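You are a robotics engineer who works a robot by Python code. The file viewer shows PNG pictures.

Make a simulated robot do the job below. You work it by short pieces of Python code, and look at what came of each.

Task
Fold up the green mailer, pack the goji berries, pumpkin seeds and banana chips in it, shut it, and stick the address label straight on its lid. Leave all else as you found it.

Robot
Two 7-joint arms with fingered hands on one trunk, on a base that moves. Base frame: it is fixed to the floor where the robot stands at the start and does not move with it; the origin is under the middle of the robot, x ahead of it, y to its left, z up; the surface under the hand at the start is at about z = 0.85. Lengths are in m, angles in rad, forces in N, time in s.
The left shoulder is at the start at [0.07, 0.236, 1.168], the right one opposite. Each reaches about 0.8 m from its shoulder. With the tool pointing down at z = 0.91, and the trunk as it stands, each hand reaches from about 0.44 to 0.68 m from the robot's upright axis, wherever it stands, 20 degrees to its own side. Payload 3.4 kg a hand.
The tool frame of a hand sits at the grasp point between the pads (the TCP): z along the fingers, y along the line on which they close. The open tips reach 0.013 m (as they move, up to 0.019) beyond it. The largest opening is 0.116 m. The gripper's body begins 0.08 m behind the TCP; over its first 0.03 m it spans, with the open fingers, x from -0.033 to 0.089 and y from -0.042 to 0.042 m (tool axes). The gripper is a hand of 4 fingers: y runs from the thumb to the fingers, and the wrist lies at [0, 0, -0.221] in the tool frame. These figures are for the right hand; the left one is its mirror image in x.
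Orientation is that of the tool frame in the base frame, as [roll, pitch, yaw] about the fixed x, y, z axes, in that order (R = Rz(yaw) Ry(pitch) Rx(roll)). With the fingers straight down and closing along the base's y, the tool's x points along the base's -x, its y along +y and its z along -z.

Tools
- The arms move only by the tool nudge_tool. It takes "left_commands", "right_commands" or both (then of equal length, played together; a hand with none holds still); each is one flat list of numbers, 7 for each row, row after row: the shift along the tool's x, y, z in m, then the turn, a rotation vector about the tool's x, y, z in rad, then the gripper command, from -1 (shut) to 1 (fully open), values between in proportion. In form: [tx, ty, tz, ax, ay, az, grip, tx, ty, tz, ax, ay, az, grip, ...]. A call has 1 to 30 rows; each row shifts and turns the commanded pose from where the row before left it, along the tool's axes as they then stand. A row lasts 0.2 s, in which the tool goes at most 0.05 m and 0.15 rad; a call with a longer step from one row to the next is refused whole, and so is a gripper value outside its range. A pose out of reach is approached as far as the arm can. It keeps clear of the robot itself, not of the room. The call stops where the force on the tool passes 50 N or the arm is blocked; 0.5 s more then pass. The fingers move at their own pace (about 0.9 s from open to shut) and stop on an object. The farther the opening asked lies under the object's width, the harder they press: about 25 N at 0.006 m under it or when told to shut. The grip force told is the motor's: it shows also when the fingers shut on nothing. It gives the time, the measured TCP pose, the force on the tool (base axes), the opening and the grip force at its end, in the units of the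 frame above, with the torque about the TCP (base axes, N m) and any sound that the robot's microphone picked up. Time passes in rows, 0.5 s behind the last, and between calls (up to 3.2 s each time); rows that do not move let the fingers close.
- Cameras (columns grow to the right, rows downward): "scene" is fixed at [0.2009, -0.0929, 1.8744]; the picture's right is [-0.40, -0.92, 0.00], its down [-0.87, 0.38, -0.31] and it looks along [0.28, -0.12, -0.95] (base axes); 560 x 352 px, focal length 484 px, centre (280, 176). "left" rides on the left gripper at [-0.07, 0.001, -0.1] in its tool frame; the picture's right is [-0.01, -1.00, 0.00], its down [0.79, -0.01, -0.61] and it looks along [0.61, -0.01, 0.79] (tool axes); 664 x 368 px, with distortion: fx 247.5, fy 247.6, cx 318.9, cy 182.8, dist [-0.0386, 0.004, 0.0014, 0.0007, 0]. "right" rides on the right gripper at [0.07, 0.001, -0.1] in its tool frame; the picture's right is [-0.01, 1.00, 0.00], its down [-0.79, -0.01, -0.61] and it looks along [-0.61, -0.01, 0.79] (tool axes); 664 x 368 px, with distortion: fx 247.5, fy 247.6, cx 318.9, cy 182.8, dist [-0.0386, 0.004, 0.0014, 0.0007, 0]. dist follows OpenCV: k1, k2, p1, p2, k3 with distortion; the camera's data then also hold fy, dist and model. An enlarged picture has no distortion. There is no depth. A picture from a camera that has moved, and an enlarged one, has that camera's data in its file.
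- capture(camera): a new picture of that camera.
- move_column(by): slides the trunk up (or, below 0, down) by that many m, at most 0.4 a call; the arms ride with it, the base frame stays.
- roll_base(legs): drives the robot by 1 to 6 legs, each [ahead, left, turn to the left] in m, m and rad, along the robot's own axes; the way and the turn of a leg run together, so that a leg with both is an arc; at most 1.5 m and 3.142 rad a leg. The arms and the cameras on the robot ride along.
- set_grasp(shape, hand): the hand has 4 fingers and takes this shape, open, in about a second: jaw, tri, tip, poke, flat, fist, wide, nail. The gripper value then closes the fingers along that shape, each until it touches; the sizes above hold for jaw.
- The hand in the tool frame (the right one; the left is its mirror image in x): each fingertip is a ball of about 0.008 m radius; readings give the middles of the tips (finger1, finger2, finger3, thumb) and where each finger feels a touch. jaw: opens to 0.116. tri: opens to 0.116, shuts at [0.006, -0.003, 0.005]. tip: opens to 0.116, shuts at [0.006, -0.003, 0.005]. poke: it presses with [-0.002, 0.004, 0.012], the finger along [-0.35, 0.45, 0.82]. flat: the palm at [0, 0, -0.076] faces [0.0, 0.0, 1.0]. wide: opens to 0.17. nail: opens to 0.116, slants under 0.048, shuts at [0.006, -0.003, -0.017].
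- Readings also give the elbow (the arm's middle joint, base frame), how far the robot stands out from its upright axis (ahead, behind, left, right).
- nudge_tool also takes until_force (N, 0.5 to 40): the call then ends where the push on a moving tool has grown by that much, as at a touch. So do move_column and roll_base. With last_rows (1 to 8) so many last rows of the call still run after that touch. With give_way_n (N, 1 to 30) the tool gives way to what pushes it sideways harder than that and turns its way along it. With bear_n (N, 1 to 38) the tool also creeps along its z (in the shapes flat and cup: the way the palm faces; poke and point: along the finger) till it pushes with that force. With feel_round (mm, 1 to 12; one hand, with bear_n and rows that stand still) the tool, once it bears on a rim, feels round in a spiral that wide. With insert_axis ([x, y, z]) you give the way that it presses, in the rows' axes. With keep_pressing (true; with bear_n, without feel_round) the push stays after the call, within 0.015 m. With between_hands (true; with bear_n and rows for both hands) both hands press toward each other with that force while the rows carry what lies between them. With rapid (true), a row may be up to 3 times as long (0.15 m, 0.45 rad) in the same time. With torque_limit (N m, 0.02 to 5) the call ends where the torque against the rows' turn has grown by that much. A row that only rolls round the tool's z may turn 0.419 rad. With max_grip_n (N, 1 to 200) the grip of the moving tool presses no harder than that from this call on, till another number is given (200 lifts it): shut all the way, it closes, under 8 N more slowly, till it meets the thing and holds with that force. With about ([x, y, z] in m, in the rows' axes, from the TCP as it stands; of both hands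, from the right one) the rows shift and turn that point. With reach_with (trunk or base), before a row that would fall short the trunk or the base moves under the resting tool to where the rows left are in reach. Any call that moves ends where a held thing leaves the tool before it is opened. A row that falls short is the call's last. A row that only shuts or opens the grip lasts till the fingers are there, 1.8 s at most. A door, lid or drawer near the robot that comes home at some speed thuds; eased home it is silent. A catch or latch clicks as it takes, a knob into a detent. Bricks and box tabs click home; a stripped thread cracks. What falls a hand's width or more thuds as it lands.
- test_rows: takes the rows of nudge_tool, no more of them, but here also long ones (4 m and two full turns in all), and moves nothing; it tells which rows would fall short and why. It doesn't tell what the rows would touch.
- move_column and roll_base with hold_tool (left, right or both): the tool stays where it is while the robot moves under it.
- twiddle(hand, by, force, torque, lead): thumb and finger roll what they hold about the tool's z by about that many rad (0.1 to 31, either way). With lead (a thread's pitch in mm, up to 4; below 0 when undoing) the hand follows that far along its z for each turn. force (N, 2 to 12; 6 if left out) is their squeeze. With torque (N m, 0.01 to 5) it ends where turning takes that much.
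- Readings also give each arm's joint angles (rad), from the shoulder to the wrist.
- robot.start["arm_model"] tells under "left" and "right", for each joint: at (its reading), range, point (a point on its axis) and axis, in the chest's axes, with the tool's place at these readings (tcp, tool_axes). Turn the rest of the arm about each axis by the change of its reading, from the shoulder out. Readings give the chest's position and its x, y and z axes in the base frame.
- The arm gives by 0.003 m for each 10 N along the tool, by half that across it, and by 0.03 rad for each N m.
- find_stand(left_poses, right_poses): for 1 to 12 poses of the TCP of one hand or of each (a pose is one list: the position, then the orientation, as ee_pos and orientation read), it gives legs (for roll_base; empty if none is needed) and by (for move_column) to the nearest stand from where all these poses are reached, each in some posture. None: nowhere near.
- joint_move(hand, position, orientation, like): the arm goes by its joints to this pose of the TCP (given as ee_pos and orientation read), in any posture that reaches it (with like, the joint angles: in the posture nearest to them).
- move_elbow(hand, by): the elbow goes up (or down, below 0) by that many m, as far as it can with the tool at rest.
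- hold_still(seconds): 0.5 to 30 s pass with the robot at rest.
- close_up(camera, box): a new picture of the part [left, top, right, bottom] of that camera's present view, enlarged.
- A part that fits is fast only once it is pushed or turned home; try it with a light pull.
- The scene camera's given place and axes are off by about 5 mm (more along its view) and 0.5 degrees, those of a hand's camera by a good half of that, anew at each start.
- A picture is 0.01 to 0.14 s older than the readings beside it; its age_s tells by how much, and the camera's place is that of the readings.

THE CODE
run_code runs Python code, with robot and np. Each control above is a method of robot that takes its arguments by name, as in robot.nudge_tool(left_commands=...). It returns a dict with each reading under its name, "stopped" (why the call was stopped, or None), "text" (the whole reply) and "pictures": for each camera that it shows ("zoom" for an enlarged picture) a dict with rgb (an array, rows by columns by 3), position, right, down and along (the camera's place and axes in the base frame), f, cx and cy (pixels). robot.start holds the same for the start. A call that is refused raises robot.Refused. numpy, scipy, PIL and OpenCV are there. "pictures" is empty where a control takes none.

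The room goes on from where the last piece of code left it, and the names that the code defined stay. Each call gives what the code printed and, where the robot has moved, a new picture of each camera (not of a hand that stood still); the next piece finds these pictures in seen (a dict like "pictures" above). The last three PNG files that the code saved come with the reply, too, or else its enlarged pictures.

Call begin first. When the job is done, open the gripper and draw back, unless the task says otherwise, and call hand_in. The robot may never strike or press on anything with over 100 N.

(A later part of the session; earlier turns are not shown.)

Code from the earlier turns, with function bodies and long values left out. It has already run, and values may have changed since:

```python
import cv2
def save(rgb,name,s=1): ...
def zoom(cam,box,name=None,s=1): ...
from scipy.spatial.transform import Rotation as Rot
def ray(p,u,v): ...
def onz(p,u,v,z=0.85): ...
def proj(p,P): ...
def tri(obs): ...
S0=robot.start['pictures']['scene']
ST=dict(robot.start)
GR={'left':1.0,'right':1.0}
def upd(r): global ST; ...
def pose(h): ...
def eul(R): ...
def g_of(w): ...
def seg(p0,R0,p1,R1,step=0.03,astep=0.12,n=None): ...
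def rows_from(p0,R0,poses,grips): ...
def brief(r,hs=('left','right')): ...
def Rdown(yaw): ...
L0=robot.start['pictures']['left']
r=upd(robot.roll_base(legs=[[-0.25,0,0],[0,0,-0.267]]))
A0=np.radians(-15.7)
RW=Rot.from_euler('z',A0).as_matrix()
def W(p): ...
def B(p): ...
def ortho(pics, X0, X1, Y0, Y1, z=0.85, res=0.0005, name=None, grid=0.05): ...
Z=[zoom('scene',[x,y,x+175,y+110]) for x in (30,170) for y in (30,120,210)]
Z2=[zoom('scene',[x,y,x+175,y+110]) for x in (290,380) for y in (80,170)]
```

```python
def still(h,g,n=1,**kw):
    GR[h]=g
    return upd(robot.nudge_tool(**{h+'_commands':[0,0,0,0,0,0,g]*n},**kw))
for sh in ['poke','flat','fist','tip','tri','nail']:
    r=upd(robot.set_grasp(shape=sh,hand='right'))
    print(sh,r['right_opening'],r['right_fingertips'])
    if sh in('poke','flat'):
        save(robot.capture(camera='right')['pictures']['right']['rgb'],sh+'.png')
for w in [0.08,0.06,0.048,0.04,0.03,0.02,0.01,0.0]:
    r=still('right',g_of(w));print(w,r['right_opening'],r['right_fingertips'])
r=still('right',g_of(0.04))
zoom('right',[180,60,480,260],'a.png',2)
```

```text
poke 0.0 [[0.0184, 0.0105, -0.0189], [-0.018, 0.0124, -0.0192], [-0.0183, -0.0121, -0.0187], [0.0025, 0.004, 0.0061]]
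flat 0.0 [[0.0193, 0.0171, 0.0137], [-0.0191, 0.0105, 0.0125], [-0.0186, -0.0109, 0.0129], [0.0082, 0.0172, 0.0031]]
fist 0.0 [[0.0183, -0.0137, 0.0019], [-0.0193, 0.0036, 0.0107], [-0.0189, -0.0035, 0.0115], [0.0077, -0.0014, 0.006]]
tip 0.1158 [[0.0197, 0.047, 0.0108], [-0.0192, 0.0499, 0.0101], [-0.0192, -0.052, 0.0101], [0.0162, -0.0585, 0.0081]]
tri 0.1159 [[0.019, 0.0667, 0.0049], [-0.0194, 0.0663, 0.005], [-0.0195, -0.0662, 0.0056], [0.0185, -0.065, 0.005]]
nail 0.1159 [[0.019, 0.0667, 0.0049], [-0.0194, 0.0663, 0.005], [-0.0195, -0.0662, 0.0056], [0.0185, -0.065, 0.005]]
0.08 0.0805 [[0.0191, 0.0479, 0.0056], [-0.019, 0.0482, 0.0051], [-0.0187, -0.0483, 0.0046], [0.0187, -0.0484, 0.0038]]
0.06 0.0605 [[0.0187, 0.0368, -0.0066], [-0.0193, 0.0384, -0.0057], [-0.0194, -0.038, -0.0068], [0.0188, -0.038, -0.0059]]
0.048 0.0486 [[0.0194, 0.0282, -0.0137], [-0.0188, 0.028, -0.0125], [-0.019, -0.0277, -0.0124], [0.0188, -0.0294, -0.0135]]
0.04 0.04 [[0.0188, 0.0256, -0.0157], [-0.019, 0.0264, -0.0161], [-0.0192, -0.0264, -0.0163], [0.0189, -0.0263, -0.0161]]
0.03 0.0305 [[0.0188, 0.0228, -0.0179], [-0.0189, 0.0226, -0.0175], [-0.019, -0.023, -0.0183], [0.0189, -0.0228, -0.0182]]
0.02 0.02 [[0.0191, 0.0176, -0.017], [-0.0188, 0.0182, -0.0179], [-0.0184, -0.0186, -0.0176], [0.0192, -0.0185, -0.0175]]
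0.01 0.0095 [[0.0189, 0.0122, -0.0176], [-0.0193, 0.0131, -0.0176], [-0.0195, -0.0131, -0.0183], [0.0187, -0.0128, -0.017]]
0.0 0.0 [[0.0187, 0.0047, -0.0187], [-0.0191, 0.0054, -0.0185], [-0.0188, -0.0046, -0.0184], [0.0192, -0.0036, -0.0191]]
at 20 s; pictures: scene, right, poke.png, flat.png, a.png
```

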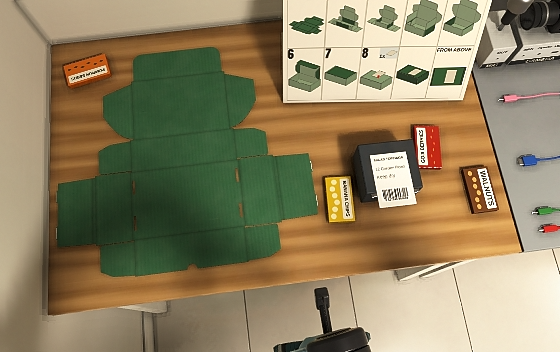

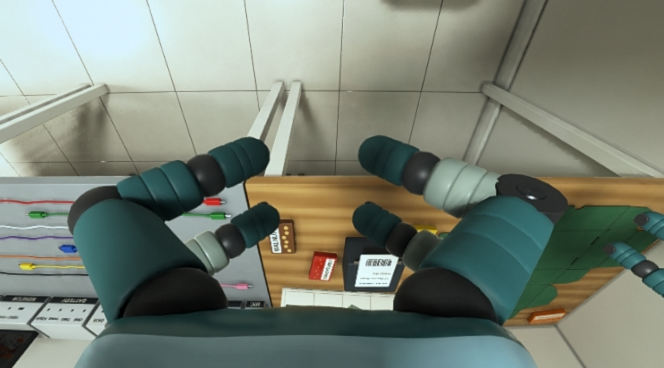

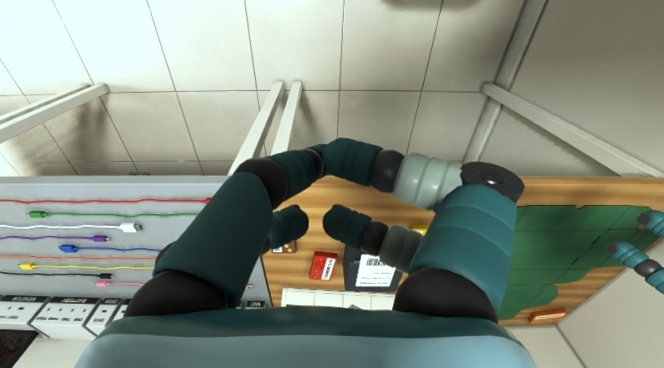

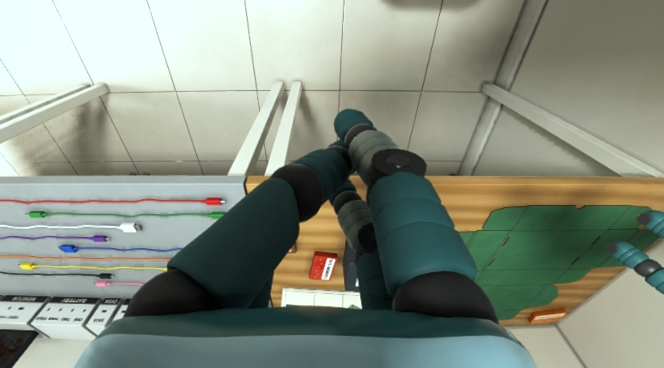

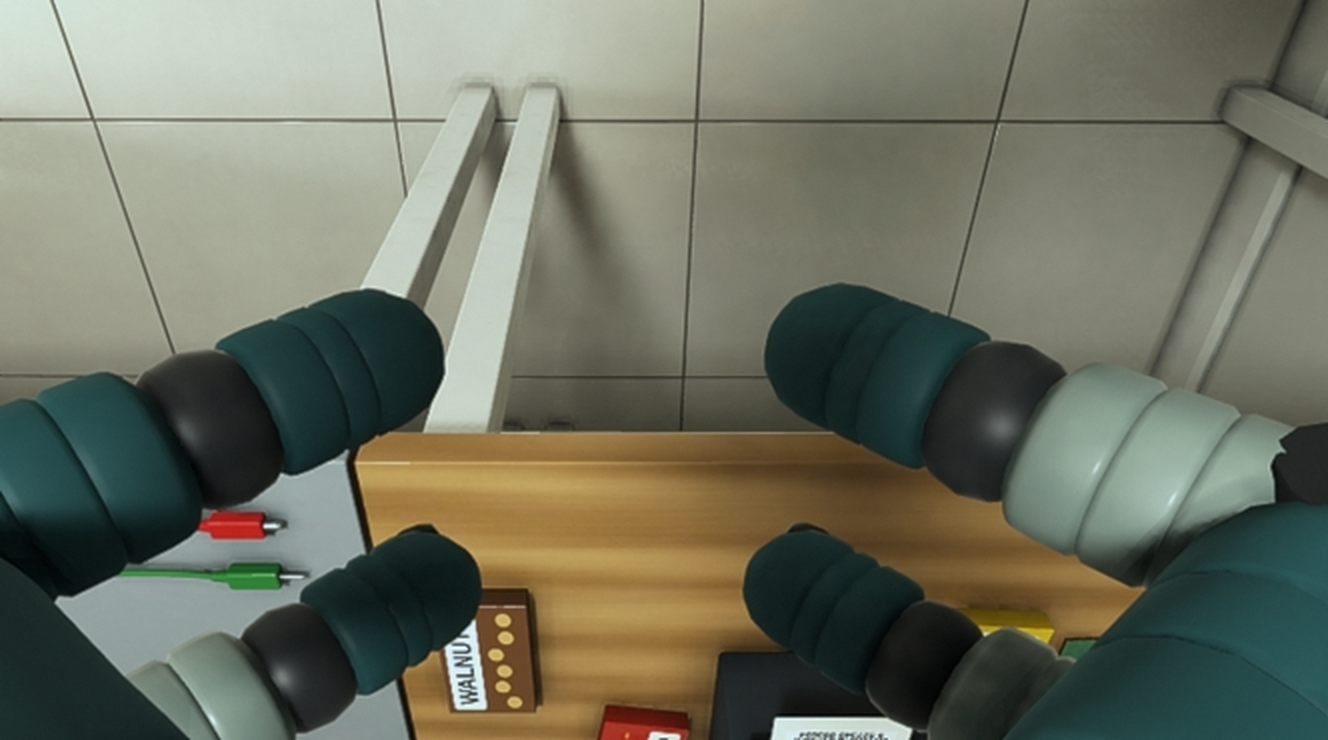

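```python
AM=robot.start['arm_model']
def fk_chest(h,q):
    m=AM[h];R=np.eye(3);t=np.zeros(3);pts=[];axs=[]
    for i in range(7):
        a=np.array(m['axis'][i]);a=a/np.linalg.norm(a);p=np.array(m['point'][i])
        pts.append(R@p+t);axs.append(R@a)
        Ri=Rot.from_rotvec(a*(q[i]-m['at'][i])).as_matrix()
        t=R@(p-Ri@p)+t;R=R@Ri
    return R@np.array(m['tcp'])+t,R@np.array(m['tool_axes']).T,np.array(pts),np.array(axs)
def chest():
    return np.array(ST['chest position']),np.array(ST['chest axes']).T
def fk(h,q,ch=None):
    c,C=ch or chest();p,R,pts,axs=fk_chest(h,q)
    return C@p+c,C@R,pts@C.T+c,axs@C.T
for h in('left','right'):
    p,R,pts,ax=fk(h,ST[h+'_joint angles']);print(p,ST[h+'_ee_pos'],eul(R),pts[3],ST[h+'_elbow'])
from scipy.optimize import least_squares
def ik(h,p,R,q0,ch=None,wq=0.02,extra=None):
    lo,hi=np.array(AM[h]['range']).T;lo=lo+0.03;hi=hi-0.03
    def f(q):
        pp,RR,pts,_=fk(h,q,ch)
        e=[(pp-p)*30,Rot.from_matrix(R.T@RR).as_rotvec()*6,wq*(q-q0)]
        if extra: e.append(np.atleast_1d(extra(q,pts)))
        return np.concatenate(e)
    s=least_squares(f,np.clip(q0,lo+1e-3,hi-1e-3),bounds=(lo,hi),max_nfev=60)
    pp,RR,pts,_=fk(h,s.x,ch)
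    return s.x,np.linalg.norm(pp-p),np.linalg.norm(Rot.from_matrix(R.T@RR).as_rotvec()),pts
# poses in table axes
def poseW(h):
    p,R=pose(h);return RW.T@p,RW.T@R
def stW(hs=('left','right')):
    for h in hs:
        p,R=poseW(h)
        print(' ',h,'p',p,'y',R[:,1].round(2),'z',R[:,2].round(2),'F',W(ST[h+'_wrist_force']).round(1),'op',ST[h+'_opening'],'elb',W(ST[h+'_elbow']).round(3),'q',np.round(ST[h+'_joint angles'],2))
stW();print(W(ST['chest position']))
```

```text
[ 0.1363 -0.1455  1.1032] [0.139, -0.1474, 1.1024] [3.141385451656216, -0.0006194185535688401, 2.8741587758909306] [0.1426 0.1462 1.2367] [0.1432, 0.1466, 1.2389]
[-0.033  -0.442   1.1244] [-0.03, -0.4442, 1.1244] [3.141404618916209, -0.0018512107862869165, 2.875672878179636] [-0.3328 -0.47    1.3   ] [-0.3336, -0.4724, 1.3003]
  left p [ 0.1737 -0.1043  1.1024] y [-0.01  1.    0.  ] z [-0.  0. -1.] F [-0.9  0.3  0. ] op 0.1159 elb [0.098 0.18  1.239] q [ 1.8   0.13 -1.34  1.5  -1.36  1.84 -0.15]
  right p [ 0.0913 -0.4357  1.1244] y [-0.01  1.    0.  ] z [-0.  0. -1.] F [0.  0.2 0.6] op 0.0396 elb [-0.193 -0.545  1.3  ] q [ 0.44  2.08 -0.06  2.11 -0.96  1.67  2.01]
[-0.2343 -0.0691  1.1679]
at 20 s; pictures: none, as the robot has not moved
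```

```python
CMD={}
def sync(h=None):
    for k in ([h] if h else ['left','right']): CMD[k]=poseW(k)
sync()
def Rzy(z,y):
    z=np.array(z,float);z/=np.linalg.norm(z);y=np.array(y,float);y=y-z*(y@z);y/=np.linalg.norm(y)
    return np.stack([np.cross(y,z),y,z],1)
def path(h,wps,step=0.03,astep=0.12,start=None):
    p,R=start or CMD[h];out=[]
    for w in wps:
        p1=np.array(w[0],float) if w[0] is not None else p
        R1=w[1] if len(w)>1 and w[1] is not None else R
        out+=seg(p,R,p1,R1,step,astep);p,R=p1,R1
    return out
LAST=[None]
def play(P,G=None,test=False,quiet=False,**kw):
    # P: {hand:[poses]}, G:{hand:grip or list}
    G=dict(G or {});n=max(len(v) for v in P.values());P=dict(P)
    for h in P:
        P[h]=list(P[h])+[P[h][-1]]*(n-len(P[h]))
        g=G.get(h,GR[h]);G[h]=[g]*n if np.isscalar(g) else list(g)+[g[-1]]*(n-len(g))
    if test:
        k=int(np.ceil(n/30));idx=list(range(n-1,-1,-k))[::-1]
        r=robot.test_rows(**{h+'_commands':rows_from(*CMD[h],[P[h][i] for i in idx],[G[h][i] for i in idx]) for h in P})
        print('\n'.join(l for l in r['text'].split('\n') if 'fingertips at' not in l) or 'reach ok');return r
    for i in range(0,n,30):
        r=upd(robot.nudge_tool(**{h+'_commands':rows_from(*CMD[h],P[h][i:i+30],G[h][i:i+30]) for h in P},**kw));LAST[0]=r
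        for h in P:
            GR[h]=G[h][i:i+30][-1];CMD[h]=P[h][i:i+30][-1]
        extra=[l for l in r['text'].split('\n') if not any(l.startswith(s) for s in('time','left_','right_','trunk travel','robot x','stands out','chest'))]
        if extra and not quiet: print('  >>',' | '.join(extra))
        bad=r['stopped'] is not None or any(k in kw for k in('bear_n','give_way_n'))
        for h in P:
            e=np.linalg.norm(poseW(h)[0]-CMD[h][0])
            if bad: sync(h)
            elif e>0.006 and not quiet: print('  !! %s off by'%h,poseW(h)[0]-CMD[h][0])
        if r['stopped'] is not None:
            if not quiet: print('  STOP',r['stopped'])
            break
    return r
def go(h,p=None,R=None,g=None,step=0.03,astep=0.12,**kw):
    return play({h:path(h,[(p,R)],step,astep)},{h:GR[h] if g is None else g},**kw)
def go2(L,Rr,gl=None,gr=None,step=0.03,astep=0.12,**kw):
    n=max(len(path('left',[L],step,astep)),len(path('right',[Rr],step,astep)))
    P={}
    for h,w in(('left',L),('right',Rr)):
        p,R=CMD[h];P[h]=seg(p,R,p if w[0] is None else np.array(w[0],float),R if len(w)<2 or w[1] is None else w[1],n=n)
    return play(P,{'left':GR['left'] if gl is None else gl,'right':GR['right'] if gr is None else gr},**kw)
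def shape(h,s):
    r=upd(robot.set_grasp(shape=s,hand=h));GR[h]=1.0;return r
def cap(c): return robot.capture(camera=c)['pictures'][c]
def projW(p,P): return proj(p,np.atleast_2d(P)@RW.T)
def zoomW(cam,P,half,name=None,s=1):
    p=cap(cam);u,v=projW(p,P)[0];h,w=p['rgb'].shape[:2];hw=half;hh=half*h/w
    u=np.clip(u,hw,w-hw);v=np.clip(v,hh,h-hh)
    return zoom(cam,[int(u-hw),int(v-hh),int(u+hw),int(v+hh)],name,s)
RD=Rzy([0,0,-1],[0,1,0])
shape('right','jaw');shape('left','nail')
go('left',[0.27,-0.12,1.05],RD,g_of(0.03))
go('right',[0.07,-0.16,1.08],RD,test=True)
stW()
```

```text
>> left joints allow a turn about the tool's z of: [2.443, -3.491]
every row is in reach
  left p [ 0.2695 -0.1215  1.0509] y [0. 1. 0.] z [ 0.  0. -1.] F [-0.2  0.3  0.7] op 0.0299 elb [0.099 0.128 1.221] q [ 1.76 -0.05 -1.49  1.02 -1.45  1.73 -0.5 ]
  right p [ 0.0913 -0.4357  1.1244] y [-0.01  1.    0.  ] z [-0.  0. -1.] F [ 0.1 -0.4  0.4] op 0.116 elb [-0.193 -0.542  1.297] q [ 0.44  2.09 -0.05  2.1  -0.95  1.67  2.  ]
at 24 s; pictures: scene, right, left
```

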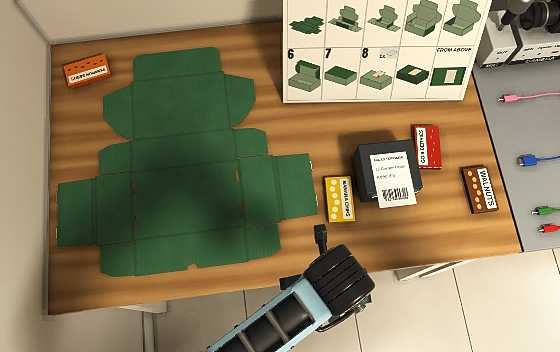

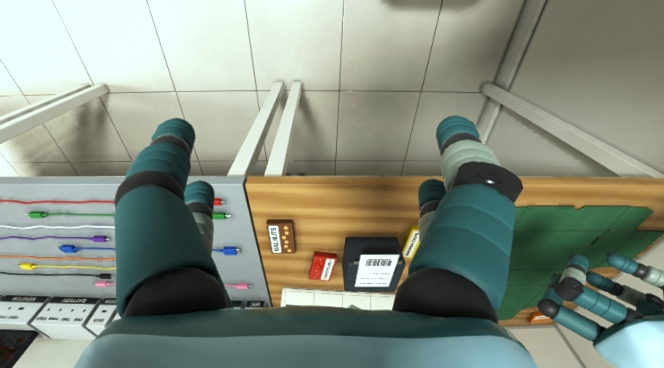

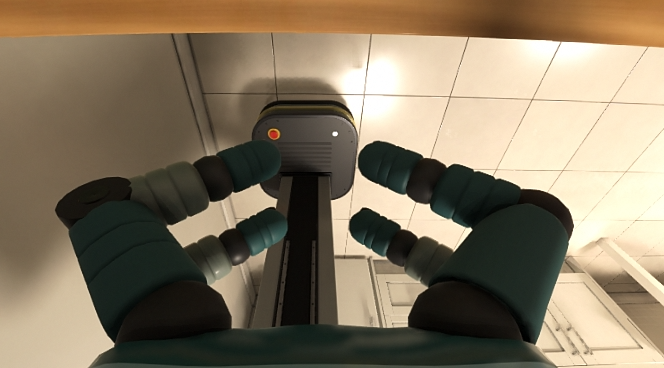

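```python
R35=Rzy([0.574,0,-0.82],[0,1,0])
go('right',[0.13,-0.13,1.0],R35,test=True)
go('right',[0.13,-0.13,1.0],R35)
stW()
z=zoomW('right',poseW('left')[0]+[0,0,0.03],65,'a.png',2)
```

```text
right hand would fall short: row 7, 8, 9, 10, 11, 12 (row 7: joint 4 at its end (1 is at the shoulder); short by 0.028 m and 0.052 rad; another posture of the arm reaches the last pose; with reach_with the robot looks for a place from which the rows are in reach)
  >> right hand out of reach, approached as far as the arm can: row 7 (row 7: joint 4 at its end (1 is at the shoulder); short by 0.027 m and 0.052 rad) | right joints allow a turn about the tool's z of: [0.524, -5.76]
  !! right off by [-0.0197 -0.1521  0.0633]
  left p [ 0.2682 -0.1222  1.0499] y [0. 1. 0.] z [ 0.01  0.   -1.  ] F [ 0.5  0.  -0.3] op 0.0299 elb [0.099 0.128 1.221] q [ 1.76 -0.05 -1.49  1.02 -1.45  1.73 -0.5 ]
  right p [ 0.1103 -0.2821  1.0633] y [-0.  1.  0.] z [ 0.3   0.   -0.95] F [-0.2 -0.5  0.3] op 0.116 elb [-0.155 -0.501  1.357] q [ 0.09  2.3   0.35  2.51 -1.06  1.06  2.59]
at 26 s; pictures: scene, right, a.png
```

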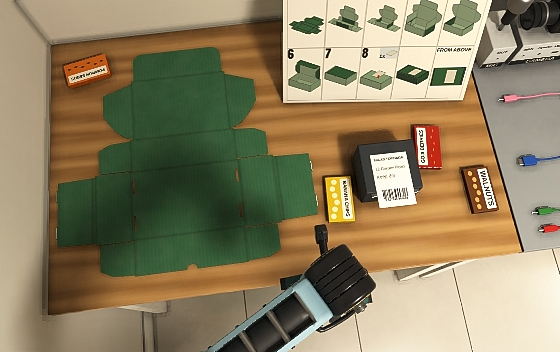

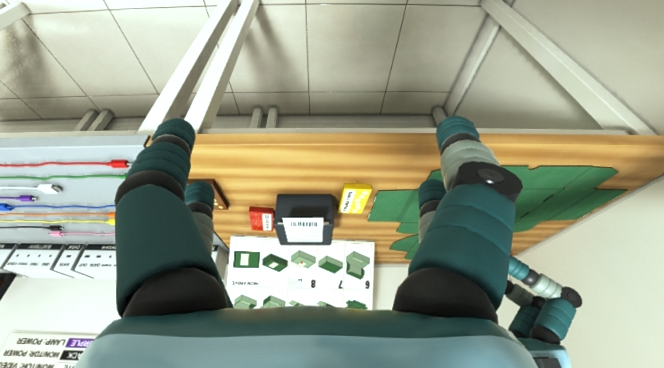

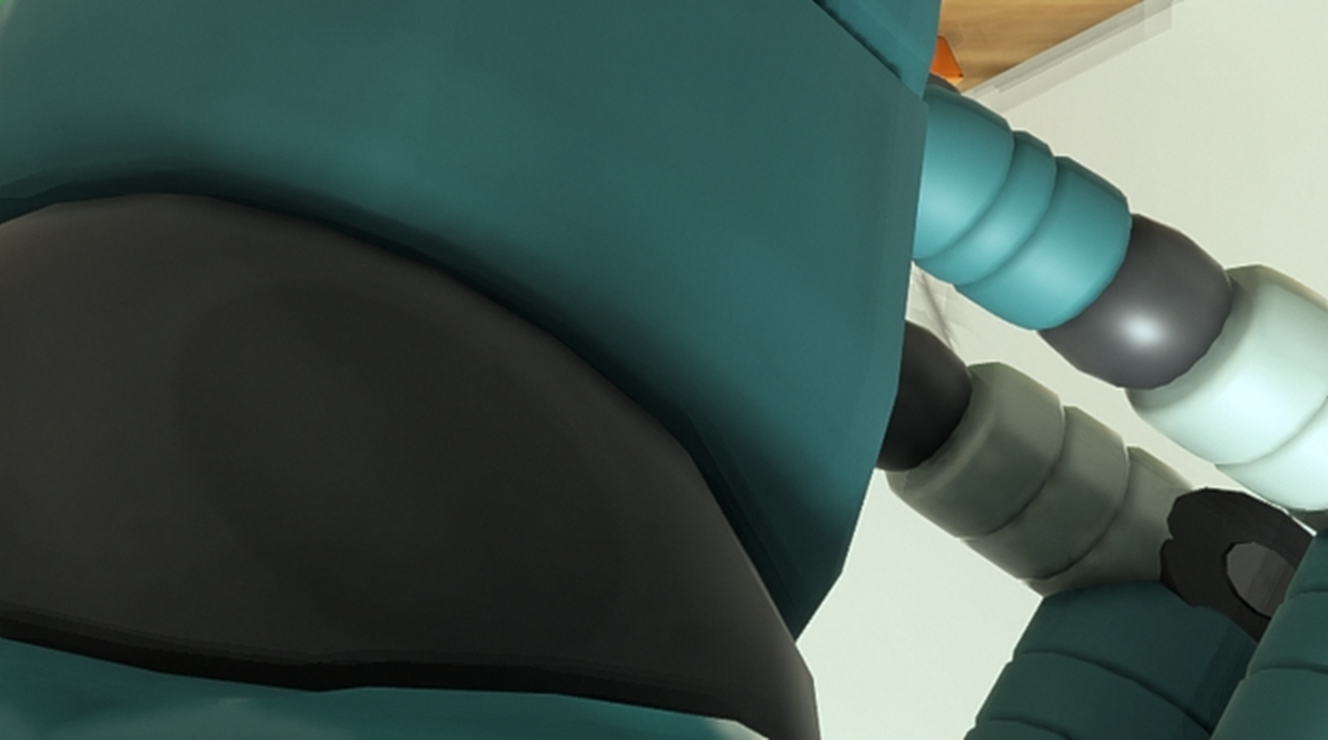

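```python
class Short(Exception): pass
def play(P,G=None,test=False,quiet=False,**kw):
    G=dict(G or {});n=max(len(v) for v in P.values());P=dict(P)
    for h in P:
        P[h]=list(P[h])+[P[h][-1]]*(n-len(P[h]))
        g=G.get(h,GR[h]);G[h]=[g]*n if np.isscalar(g) else list(g)+[g[-1]]*(n-len(g))
    if test:
        k=int(np.ceil(n/30));idx=list(range(n-1,-1,-k))[::-1]
        r=robot.test_rows(**{h+'_commands':rows_from(*CMD[h],[P[h][i] for i in idx],[G[h][i] for i in idx]) for h in P})
        t='\n'.join(l for l in r['text'].split('\n') if 'fingertips at' not in l);print('test:',t);return 'fall short' not in t
    for i in range(0,n,30):
        r=upd(robot.nudge_tool(**{h+'_commands':rows_from(*CMD[h],P[h][i:i+30],G[h][i:i+30]) for h in P},**kw));LAST[0]=r
        for h in P:
            GR[h]=G[h][i:i+30][-1];CMD[h]=P[h][i:i+30][-1]
        extra=[l for l in r['text'].split('\n') if l.strip() and 'joints allow' not in l and not any(l.startswith(s) for s in('time','left_','right_','trunk travel','robot x','stands out','chest'))]
        if extra and not quiet: print('  >>',' | '.join(extra))
        short='out of reach' in r['text']
        bad=short or r['stopped'] is not None or any(k in kw for k in('bear_n','give_way_n'))
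        for h in P:
            e=np.linalg.norm(poseW(h)[0]-CMD[h][0])
            if bad: sync(h)
            elif e>0.006 and not quiet: print('  !! %s off by'%h,poseW(h)[0]-CMD[h][0])
        if short: raise Short(' | '.join(extra))
        if r['stopped'] is not None:
            if 'until_force' not in kw: raise Short(str(r['stopped']))
            break
    return r
def column(by,hold=None):
    r=upd(robot.move_column(by=by,**({'hold_tool':hold} if hold else {})));sync();print('column',r['stopped'],r['trunk travel left (down, up)']);return r
sync()
column(0.15,'both');stW()
if go('right',[0.13,-0.13,1.0],R35,test=True):
    go('right',[0.13,-0.13,1.0],R35)
    stW()
    z=zoomW('right',poseW('left')[0]+[0,0,0.03],65,'a.png',2)
```

```text
column None [-0.678, 0.262]
  left p [ 0.27   -0.1217  1.0507] y [0. 1. 0.] z [ 0.  0. -1.] F [ 0.2 -0.7 -0.2] op 0.0299 elb [0.096 0.129 1.226] q [ 1.76 -0.05 -1.5   1.02 -1.44  1.72 -0.49]
  right p [ 0.1102 -0.2828  1.063 ] y [-0.  1.  0.] z [ 0.3   0.   -0.95] F [0.1 0.4 0.1] op 0.116 elb [-0.149 -0.505  1.357] q [ 0.07  2.29  0.36  2.52 -1.08  1.06  2.61]
test: right hand would fall short: row 1, 2, 3, 4, 5, 6 (row 1: joint 4 at its end (1 is at the shoulder); short by 0.018 m and 0.035 rad; another posture of the arm reaches the last pose; with reach_with the robot looks for a place from which the rows are in reach)
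at 27 s; pictures: scene
```

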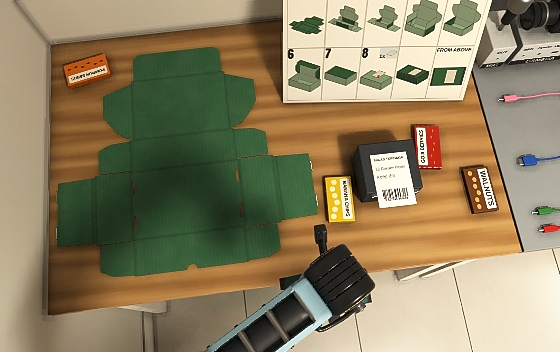

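```python
column(0.15);stW()
def ikW(h,p,R,q0,ch=None,**kw):
    q,ep,er,pts=ik(h,B(p),RW@R,np.array(q0,float),ch,**kw);return q,ep,er,pts@RW
for h,p,R in [('right',[0.13,-0.2,1.05],R35),('right',[0.2,-0.25,0.95],RD),('left',[0.2,0.05,0.95],RD)]:
    for q0 in ([0.6,0.5,-0.4,1.3,0,1.4,0],[0.6,0.5,-0.4,1.3,0,-1.4,0],[0.6,0.5,-0.4,1.3,-1,1.4,2]):
        q,ep,er,pts=ikW(h,p,R,q0);print(h,q.round(2),round(ep,4),round(er,3),pts[3].round(3))
```

```text
column None [-0.828, 0.112]
  left p [ 0.2667 -0.1222  1.1999] y [0. 1. 0.] z [ 0.  0. -1.] F [-0.7  0.5  0.5] op 0.0299 elb [0.098 0.13  1.377] q [ 1.76 -0.04 -1.5   1.03 -1.44  1.72 -0.49]
  right p [ 0.112  -0.2833  1.2134] y [-0.  1.  0.] z [ 0.3   0.   -0.96] F [-0.5 -0.5 -0.1] op 0.116 elb [-0.149 -0.502  1.51 ] q [ 0.07  2.29  0.35  2.52 -1.09  1.05  2.61]
right [ 0.55  0.73 -1.07  2.48  0.3  -1.85 -0.31] 0.0169 0.066 [-0.036 -0.465  1.14 ]
right [ 0.36  0.63 -0.91  2.48  0.17 -1.89 -0.48] 0.0169 0.066 [-0.065 -0.445  1.107]
right [ 0.56  0.73 -1.08  2.48 -2.83  1.85  2.84] 0.0169 0.066 [-0.034 -0.466  1.142]
right [ 0.62  0.7  -0.88  1.83 -2.23  1.7   2.41] 0.0 0.0 [-0.019 -0.461  1.15 ]
right [ 0.44  0.55 -0.63  1.83  0.72 -1.84 -0.86] 0.0 0.0 [-0.039 -0.43   1.112]
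right [ 0.67  0.73 -0.94  1.83 -2.19  1.67  2.44] 0.0 0.0 [-0.014 -0.467  1.159]
left [ 1.03  0.62 -1.38  1.75 -2.03  1.51 -0.48] 0.0 0.0 [0.039 0.307 1.202]
left [ 0.37  0.17 -0.52  1.75  0.35 -1.98  2.16] 0.0 0.0 [-0.046  0.202  1.076]
left [ 0.45  0.29 -0.65  1.75  0.52 -1.92  2.28] 0.0 0.0 [-0.031  0.231  1.09 ]
at 29 s; pictures: scene, right, left
```

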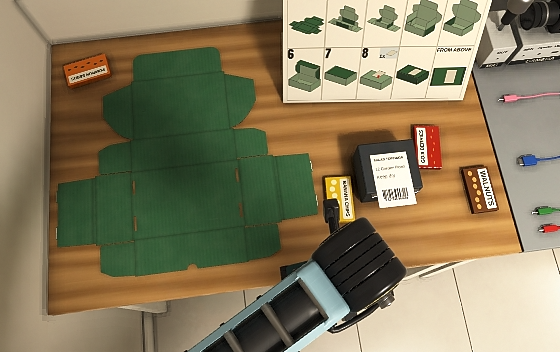

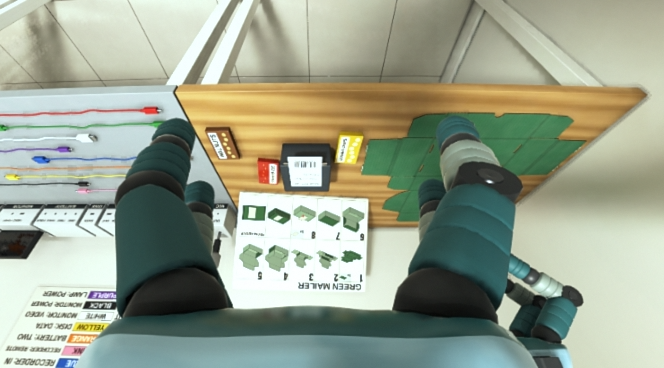

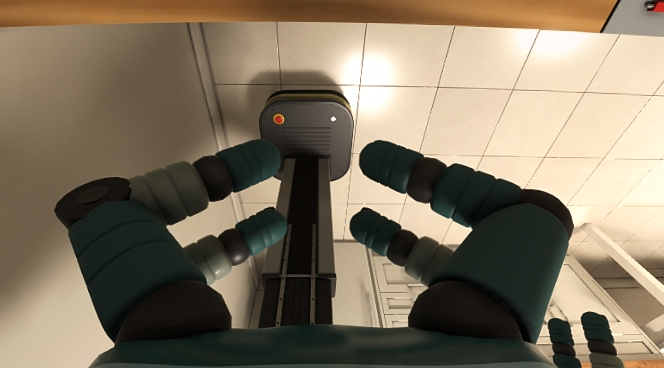

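```python
p=zoom('right',[200,180,410,300]);save(np.asarray(p['rgb'])[::-1,::-1],'a.png',2)
p=zoom('right',[250,125,370,195]);save(np.asarray(p['rgb'])[::-1,::-1],'b.png',2)
def jmove(h,p,R,like=None):
    kw={} if like is None else {'like':[float(x) for x in like]}
    r=upd(robot.joint_move(hand=h,position=B(p).tolist(),orientation=eul(RW@R),**kw));CMD[h]=(np.array(p,float),R)
    if r['stopped']: print('STOP',r['stopped']);sync(h)
    return r
try:
    q,ep,er,pts=ikW('right',[0.2,-0.4,1.05],RD,[0.6,0.7,-0.9,1.8,0.9,-1.7,-0.8]);print(q,ep,er)
    jmove('right',[0.2,-0.4,1.05],RD,q)
except robot.Refused as e: print('refused',e)
stW()
```

```text
[ 0.6149  1.1207 -0.5955  1.9125  1.2473 -1.7518 -0.9925] 1.5391149750524765e-06 8.842432285433262e-06
  left p [ 0.2682 -0.1206  1.2004] y [0. 1. 0.] z [ 0.  0. -1.] F [0.  0.  0.4] op 0.0299 elb [0.098 0.132 1.377] q [ 1.76 -0.04 -1.5   1.04 -1.44  1.72 -0.48]
  right p [ 0.2006 -0.3996  1.0486] y [-0.  1.  0.] z [-0.  0. -1.] F [ 0.5 -0.7 -0.7] op 0.116 elb [-0.068 -0.542  1.23 ] q [ 0.61  1.13 -0.6   1.93  1.25 -1.74 -0.98]
at 33 s; pictures: scene, right, a.png, b.png
```

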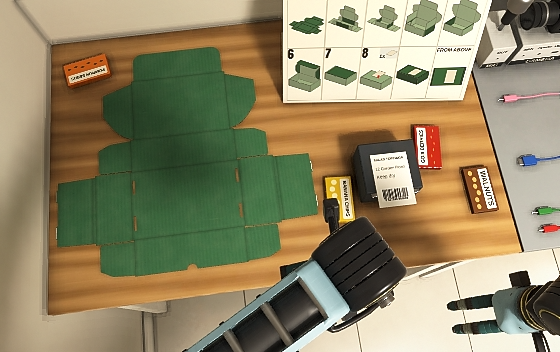

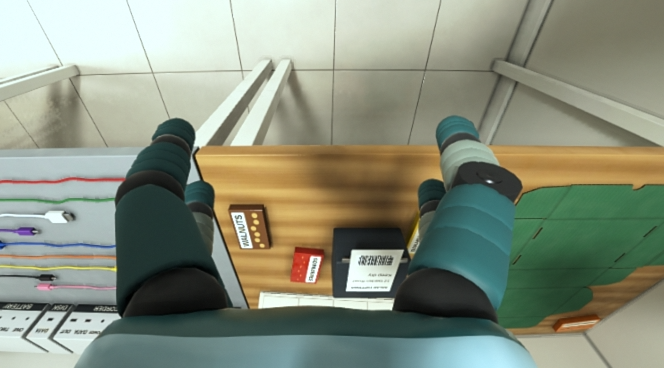

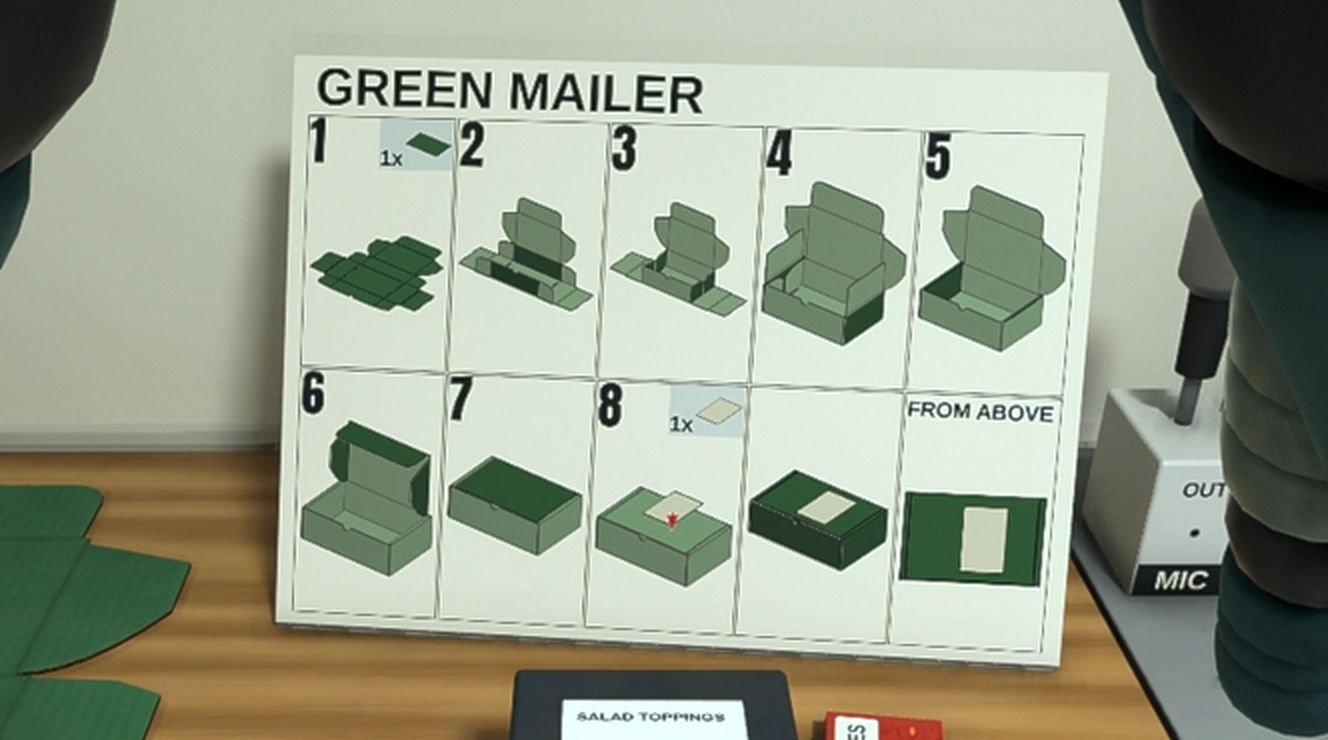

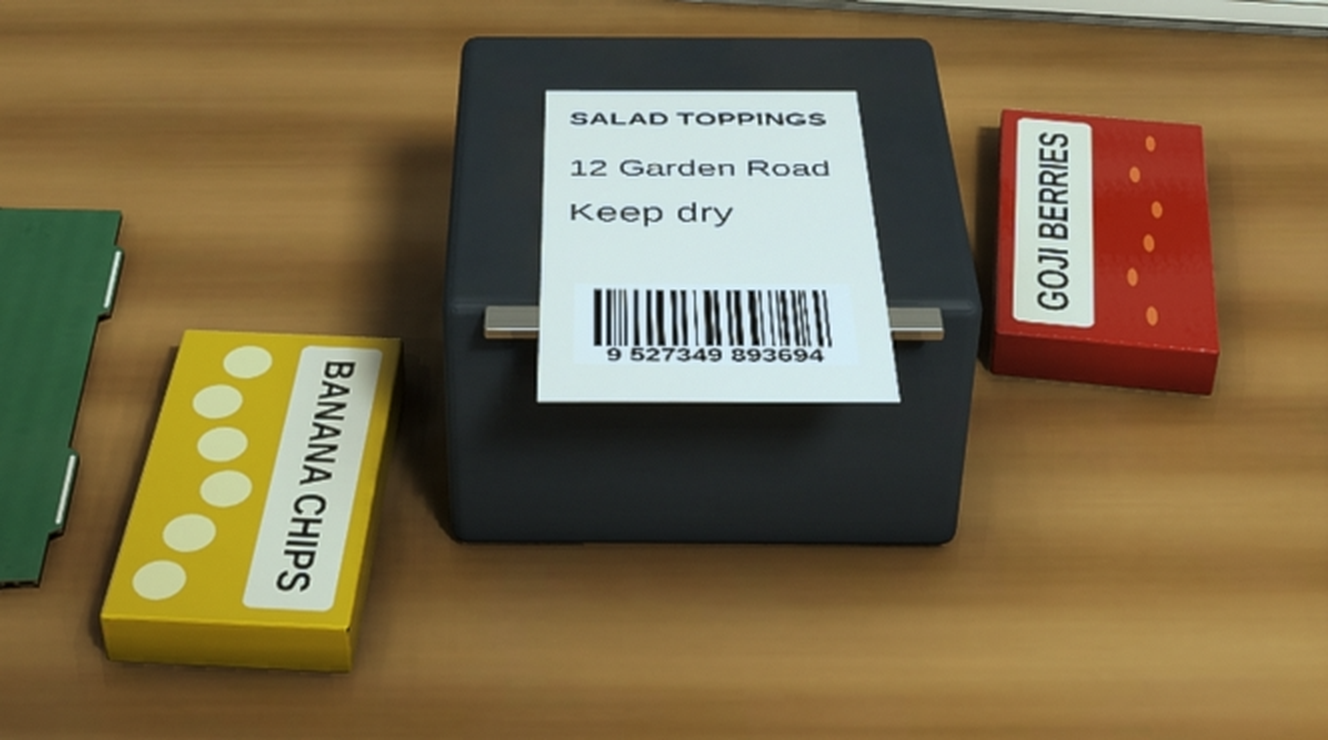

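```python
R20=Rzy([0.4,0,-0.92],[0,1,0])
go('left',[0.29,-0.12,1.05],RD)
if go('right',[0.15,-0.13,1.0],R20,test=True):
    go('right',[0.15,-0.13,1.0],R20)
    z=zoomW('right',poseW('left')[0]+[0,0,0.03],65);save(np.asarray(z['rgb'])[::-1,::-1],'a.png',2)
stW()
```

```text
test: every row is in reach
  left p [ 0.2918 -0.1164  1.0508] y [ 0.  1. -0.] z [-0. -0. -1.] F [0.2 0.1 0.1] op 0.0299 elb [0.104 0.123 1.303] q [ 1.51 -0.07 -1.65  0.94 -1.57  1.47 -0.57]
  right p [ 0.1487 -0.1289  0.999 ] y [ 0.  1. -0.] z [ 0.4  -0.   -0.92] F [-0.6  0.2 -0.9] op 0.116 elb [-0.014 -0.414  1.125] q [ 0.59  0.52 -1.15  2.23  0.38 -1.81 -0.29]
at 38 s; pictures: scene, right, left, a.png
```

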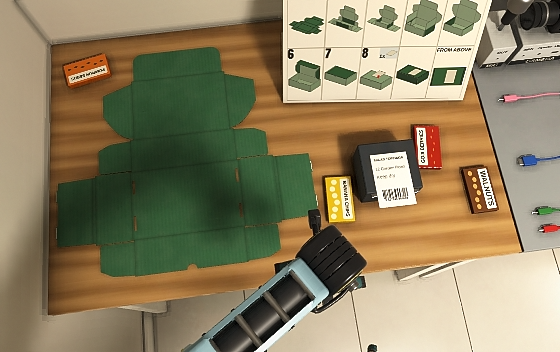

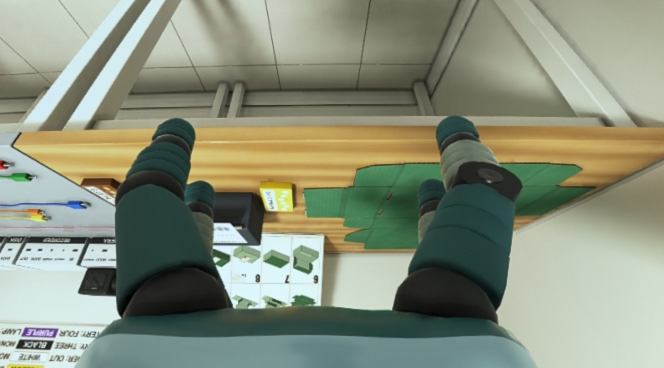

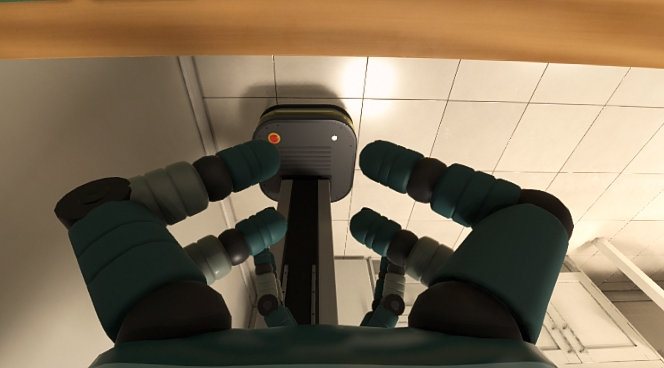

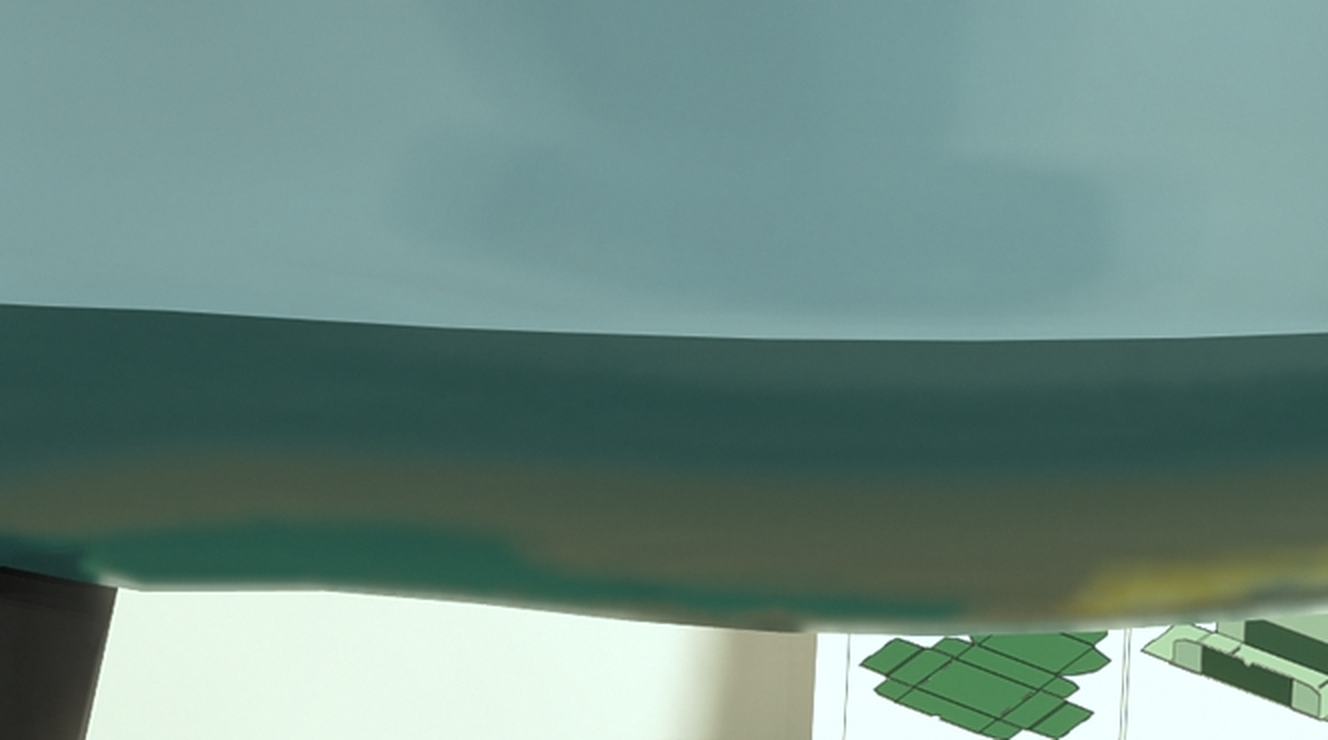

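```python
go('left',[0.29,-0.13,0.97],RD)
z=zoomW('right',poseW('left')[0]+[0,0,0.03],65);save(np.asarray(z['rgb'])[::-1,::-1],'a.png',2)
stW()
```

```text
left p [ 0.2923 -0.129   0.9699] y [ 0.  1. -0.] z [-0. -0. -1.] F [0.1 0.2 0.8] op 0.0299 elb [0.091 0.09  1.265] q [ 1.36 -0.2  -1.72  0.72 -1.63  1.34 -0.65]
  right p [ 0.1491 -0.13    0.9986] y [0. 1. 0.] z [ 0.4  -0.   -0.92] F [ 0.2 -0.5  0.2] op 0.116 elb [-0.015 -0.416  1.123] q [ 0.59  0.52 -1.14  2.23  0.38 -1.81 -0.29]
at 39 s; pictures: scene, left, a.png
```

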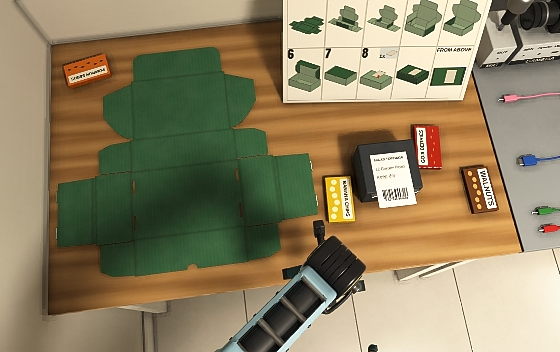

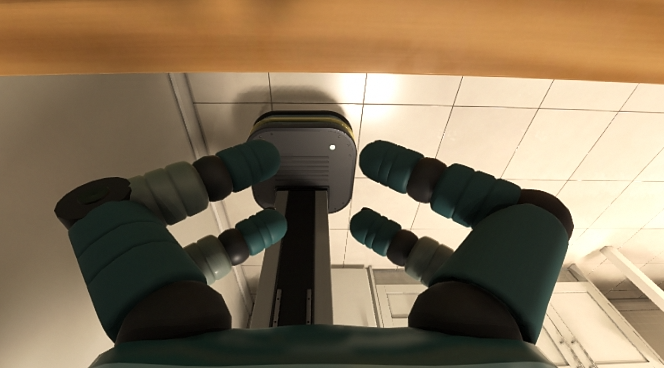

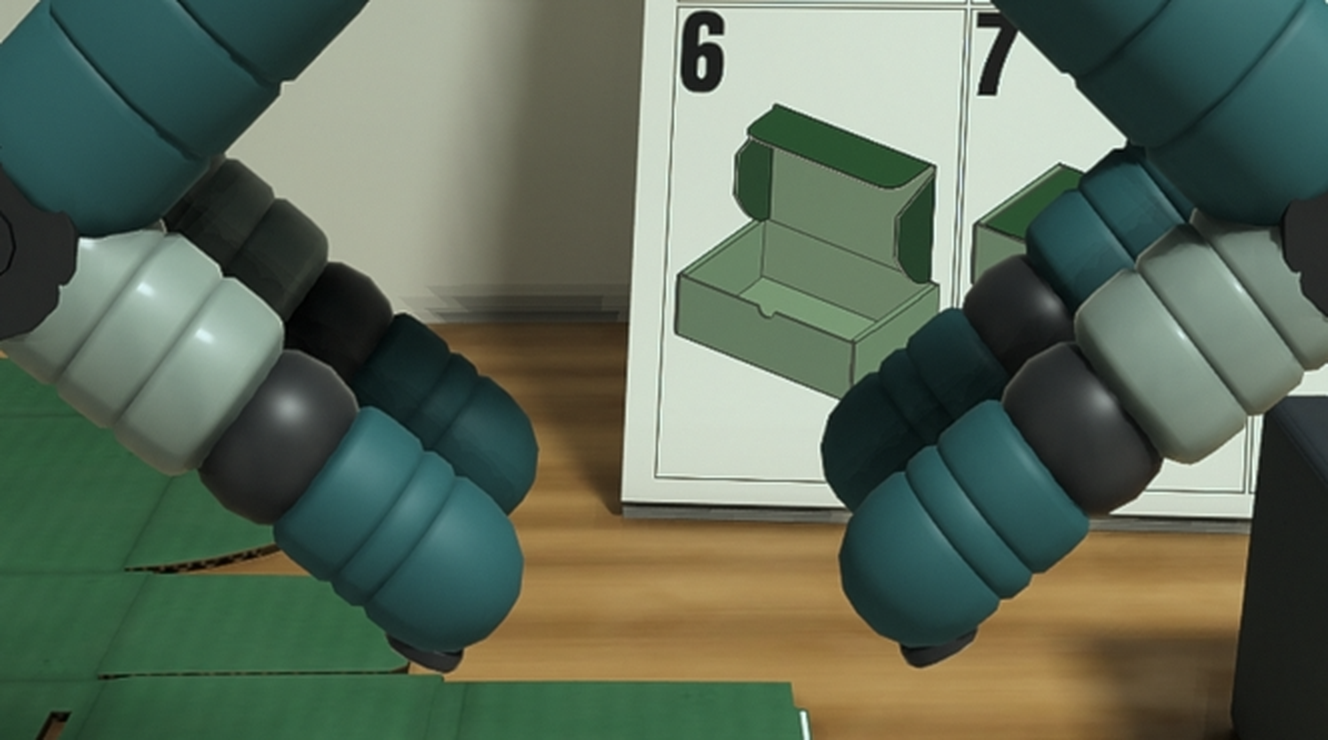

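```python
go('right',[0.12,-0.13,1.03],Rzy([0.5,0,-0.866],[0,1,0]))
def planeview(p,O,ex,ey,x0,x1,y0,y1,res):
    xs=np.arange(x0,x1,res);ys=np.arange(y1,y0,-res);XX,YY=np.meshgrid(xs,ys)
    P=np.array(O)+XX.reshape(-1,1)*np.array(ex)+YY.reshape(-1,1)*np.array(ey)
    uv=projW(p,P).reshape(XX.shape+(2,)).astype(np.float32)
    out=cv2.remap(np.asarray(p['rgb']).astype(np.uint8),uv[...,0]-0.5,uv[...,1]-0.5,cv2.INTER_CUBIC)
    return out
def handview():
    p,R=poseW('left');z=zoomW('right',p+[0,0,0.04],150)
    o=planeview(z,p+R[:,0]*0.019,-R[:,1],-R[:,2],-0.09,0.09,-0.03,0.11,0.0004)
    for a in np.arange(-0.08,0.09,0.02):
        for b in np.arange(-0.02,0.11,0.02):
            cv2.drawMarker(o,(int((a+0.09)/0.0004),int((0.11-b)/0.0004)),(255,0,0) if abs(a)<1e-6 or abs(b)<1e-6 else (255,255,0),cv2.MARKER_CROSS,7,1)
    return o
V=[handview()]
shape('left','jaw');V.append(handview())
for w in (0.06,0.02,0):
    still('left',g_of(w));V.append(handview())
shape('left','flat');V.append(handview())
save(np.vstack([np.hstack(V[:3]),np.hstack(V[3:])]),'a.png')
shape('left','jaw');stW()
```

```text
left p [ 0.292  -0.1291  0.9701] y [ 0.  1. -0.] z [-0. -0. -1.] F [-0.3  1.   0.3] op 0.1158 elb [0.091 0.09  1.265] q [ 1.36 -0.19 -1.72  0.72 -1.63  1.34 -0.64]
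  right p [ 0.1199 -0.1307  1.0272] y [0. 1. 0.] z [ 0.5  -0.   -0.87] F [-1.2 -0.1 -0.1] op 0.116 elb [-0.019 -0.414  1.12 ] q [ 0.59  0.53 -1.22  2.4   0.25 -1.91 -0.22]
at 48 s; pictures: scene, right, left, a.png
```

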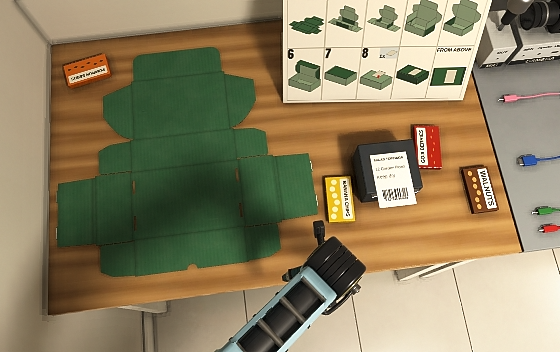

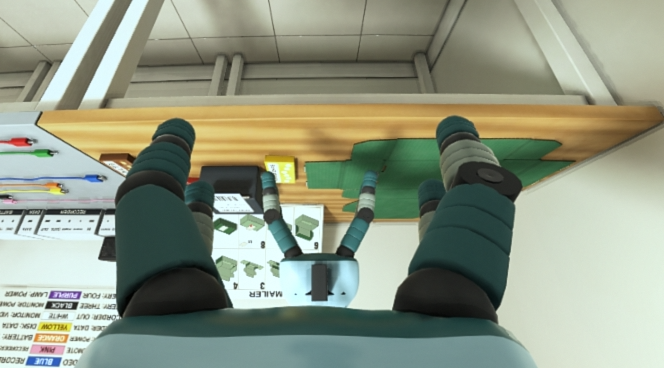

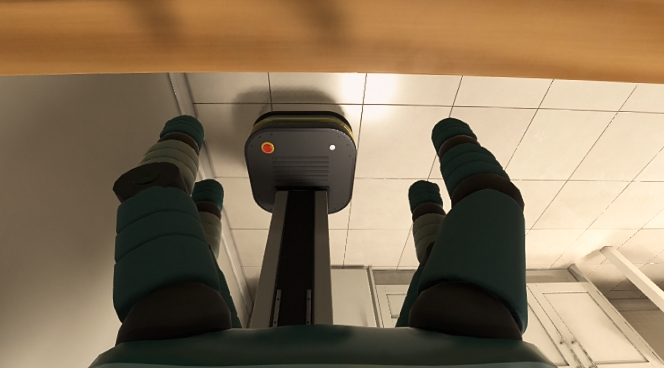

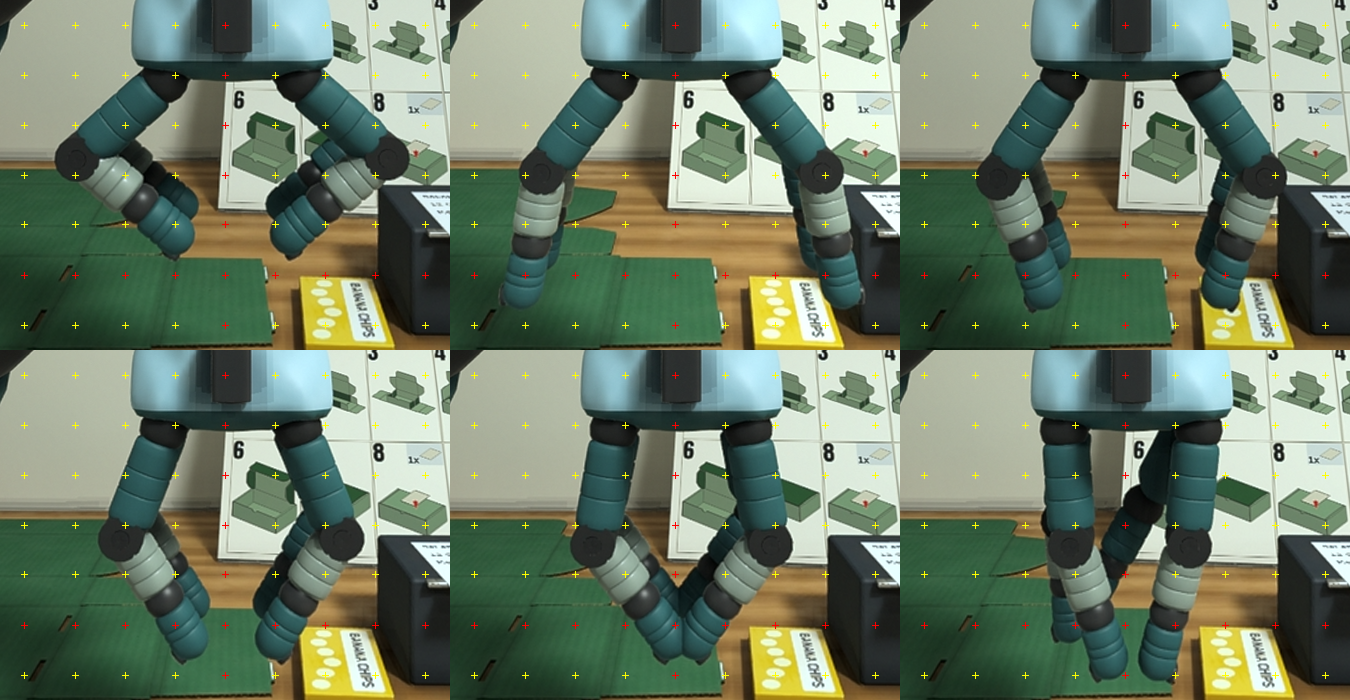

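```python
RDL=Rzy([0,0,-1],[0,-1,0])
go('right',[0.2,-0.35,1.0],RD)
go('left',[0.2,-0.03,1.0],RD)
q,ep,er,pts=ikW('left',[0.2,0.0,1.0],RDL,[0.7,0.3,-0.9,1.7,0.7,-1.8,-0.8]);print(q,ep,er,pts[3])
try: jmove('left',[0.2,0.0,1.0],RDL,q)
except robot.Refused as e: print('refused',e)
stW()
```

```text
[ 0.6863  0.2743 -0.8543  1.7405  0.727  -1.961  -0.6117] 4.4889690376415924e-07 2.3333982739487145e-06 [0.0186 0.2256 1.1257]
  left p [ 0.1991 -0.0001  1.0004] y [ 0. -1.  0.] z [ 0. -0. -1.] F [ 0.  -0.1 -0.7] op 0.1162 elb [0.015 0.228 1.128] q [ 0.69  0.29 -0.86  1.76  0.74 -1.96 -0.6 ]
  right p [ 0.1979 -0.3502  0.9988] y [-0.  1. -0.] z [-0. -0. -1.] F [ 0.1  0.  -0.6] op 0.116 elb [-0.054 -0.523  1.201] q [ 0.6   1.01 -0.73  1.93  1.13 -1.68 -0.88]
at 55 s; pictures: scene, right, left
```

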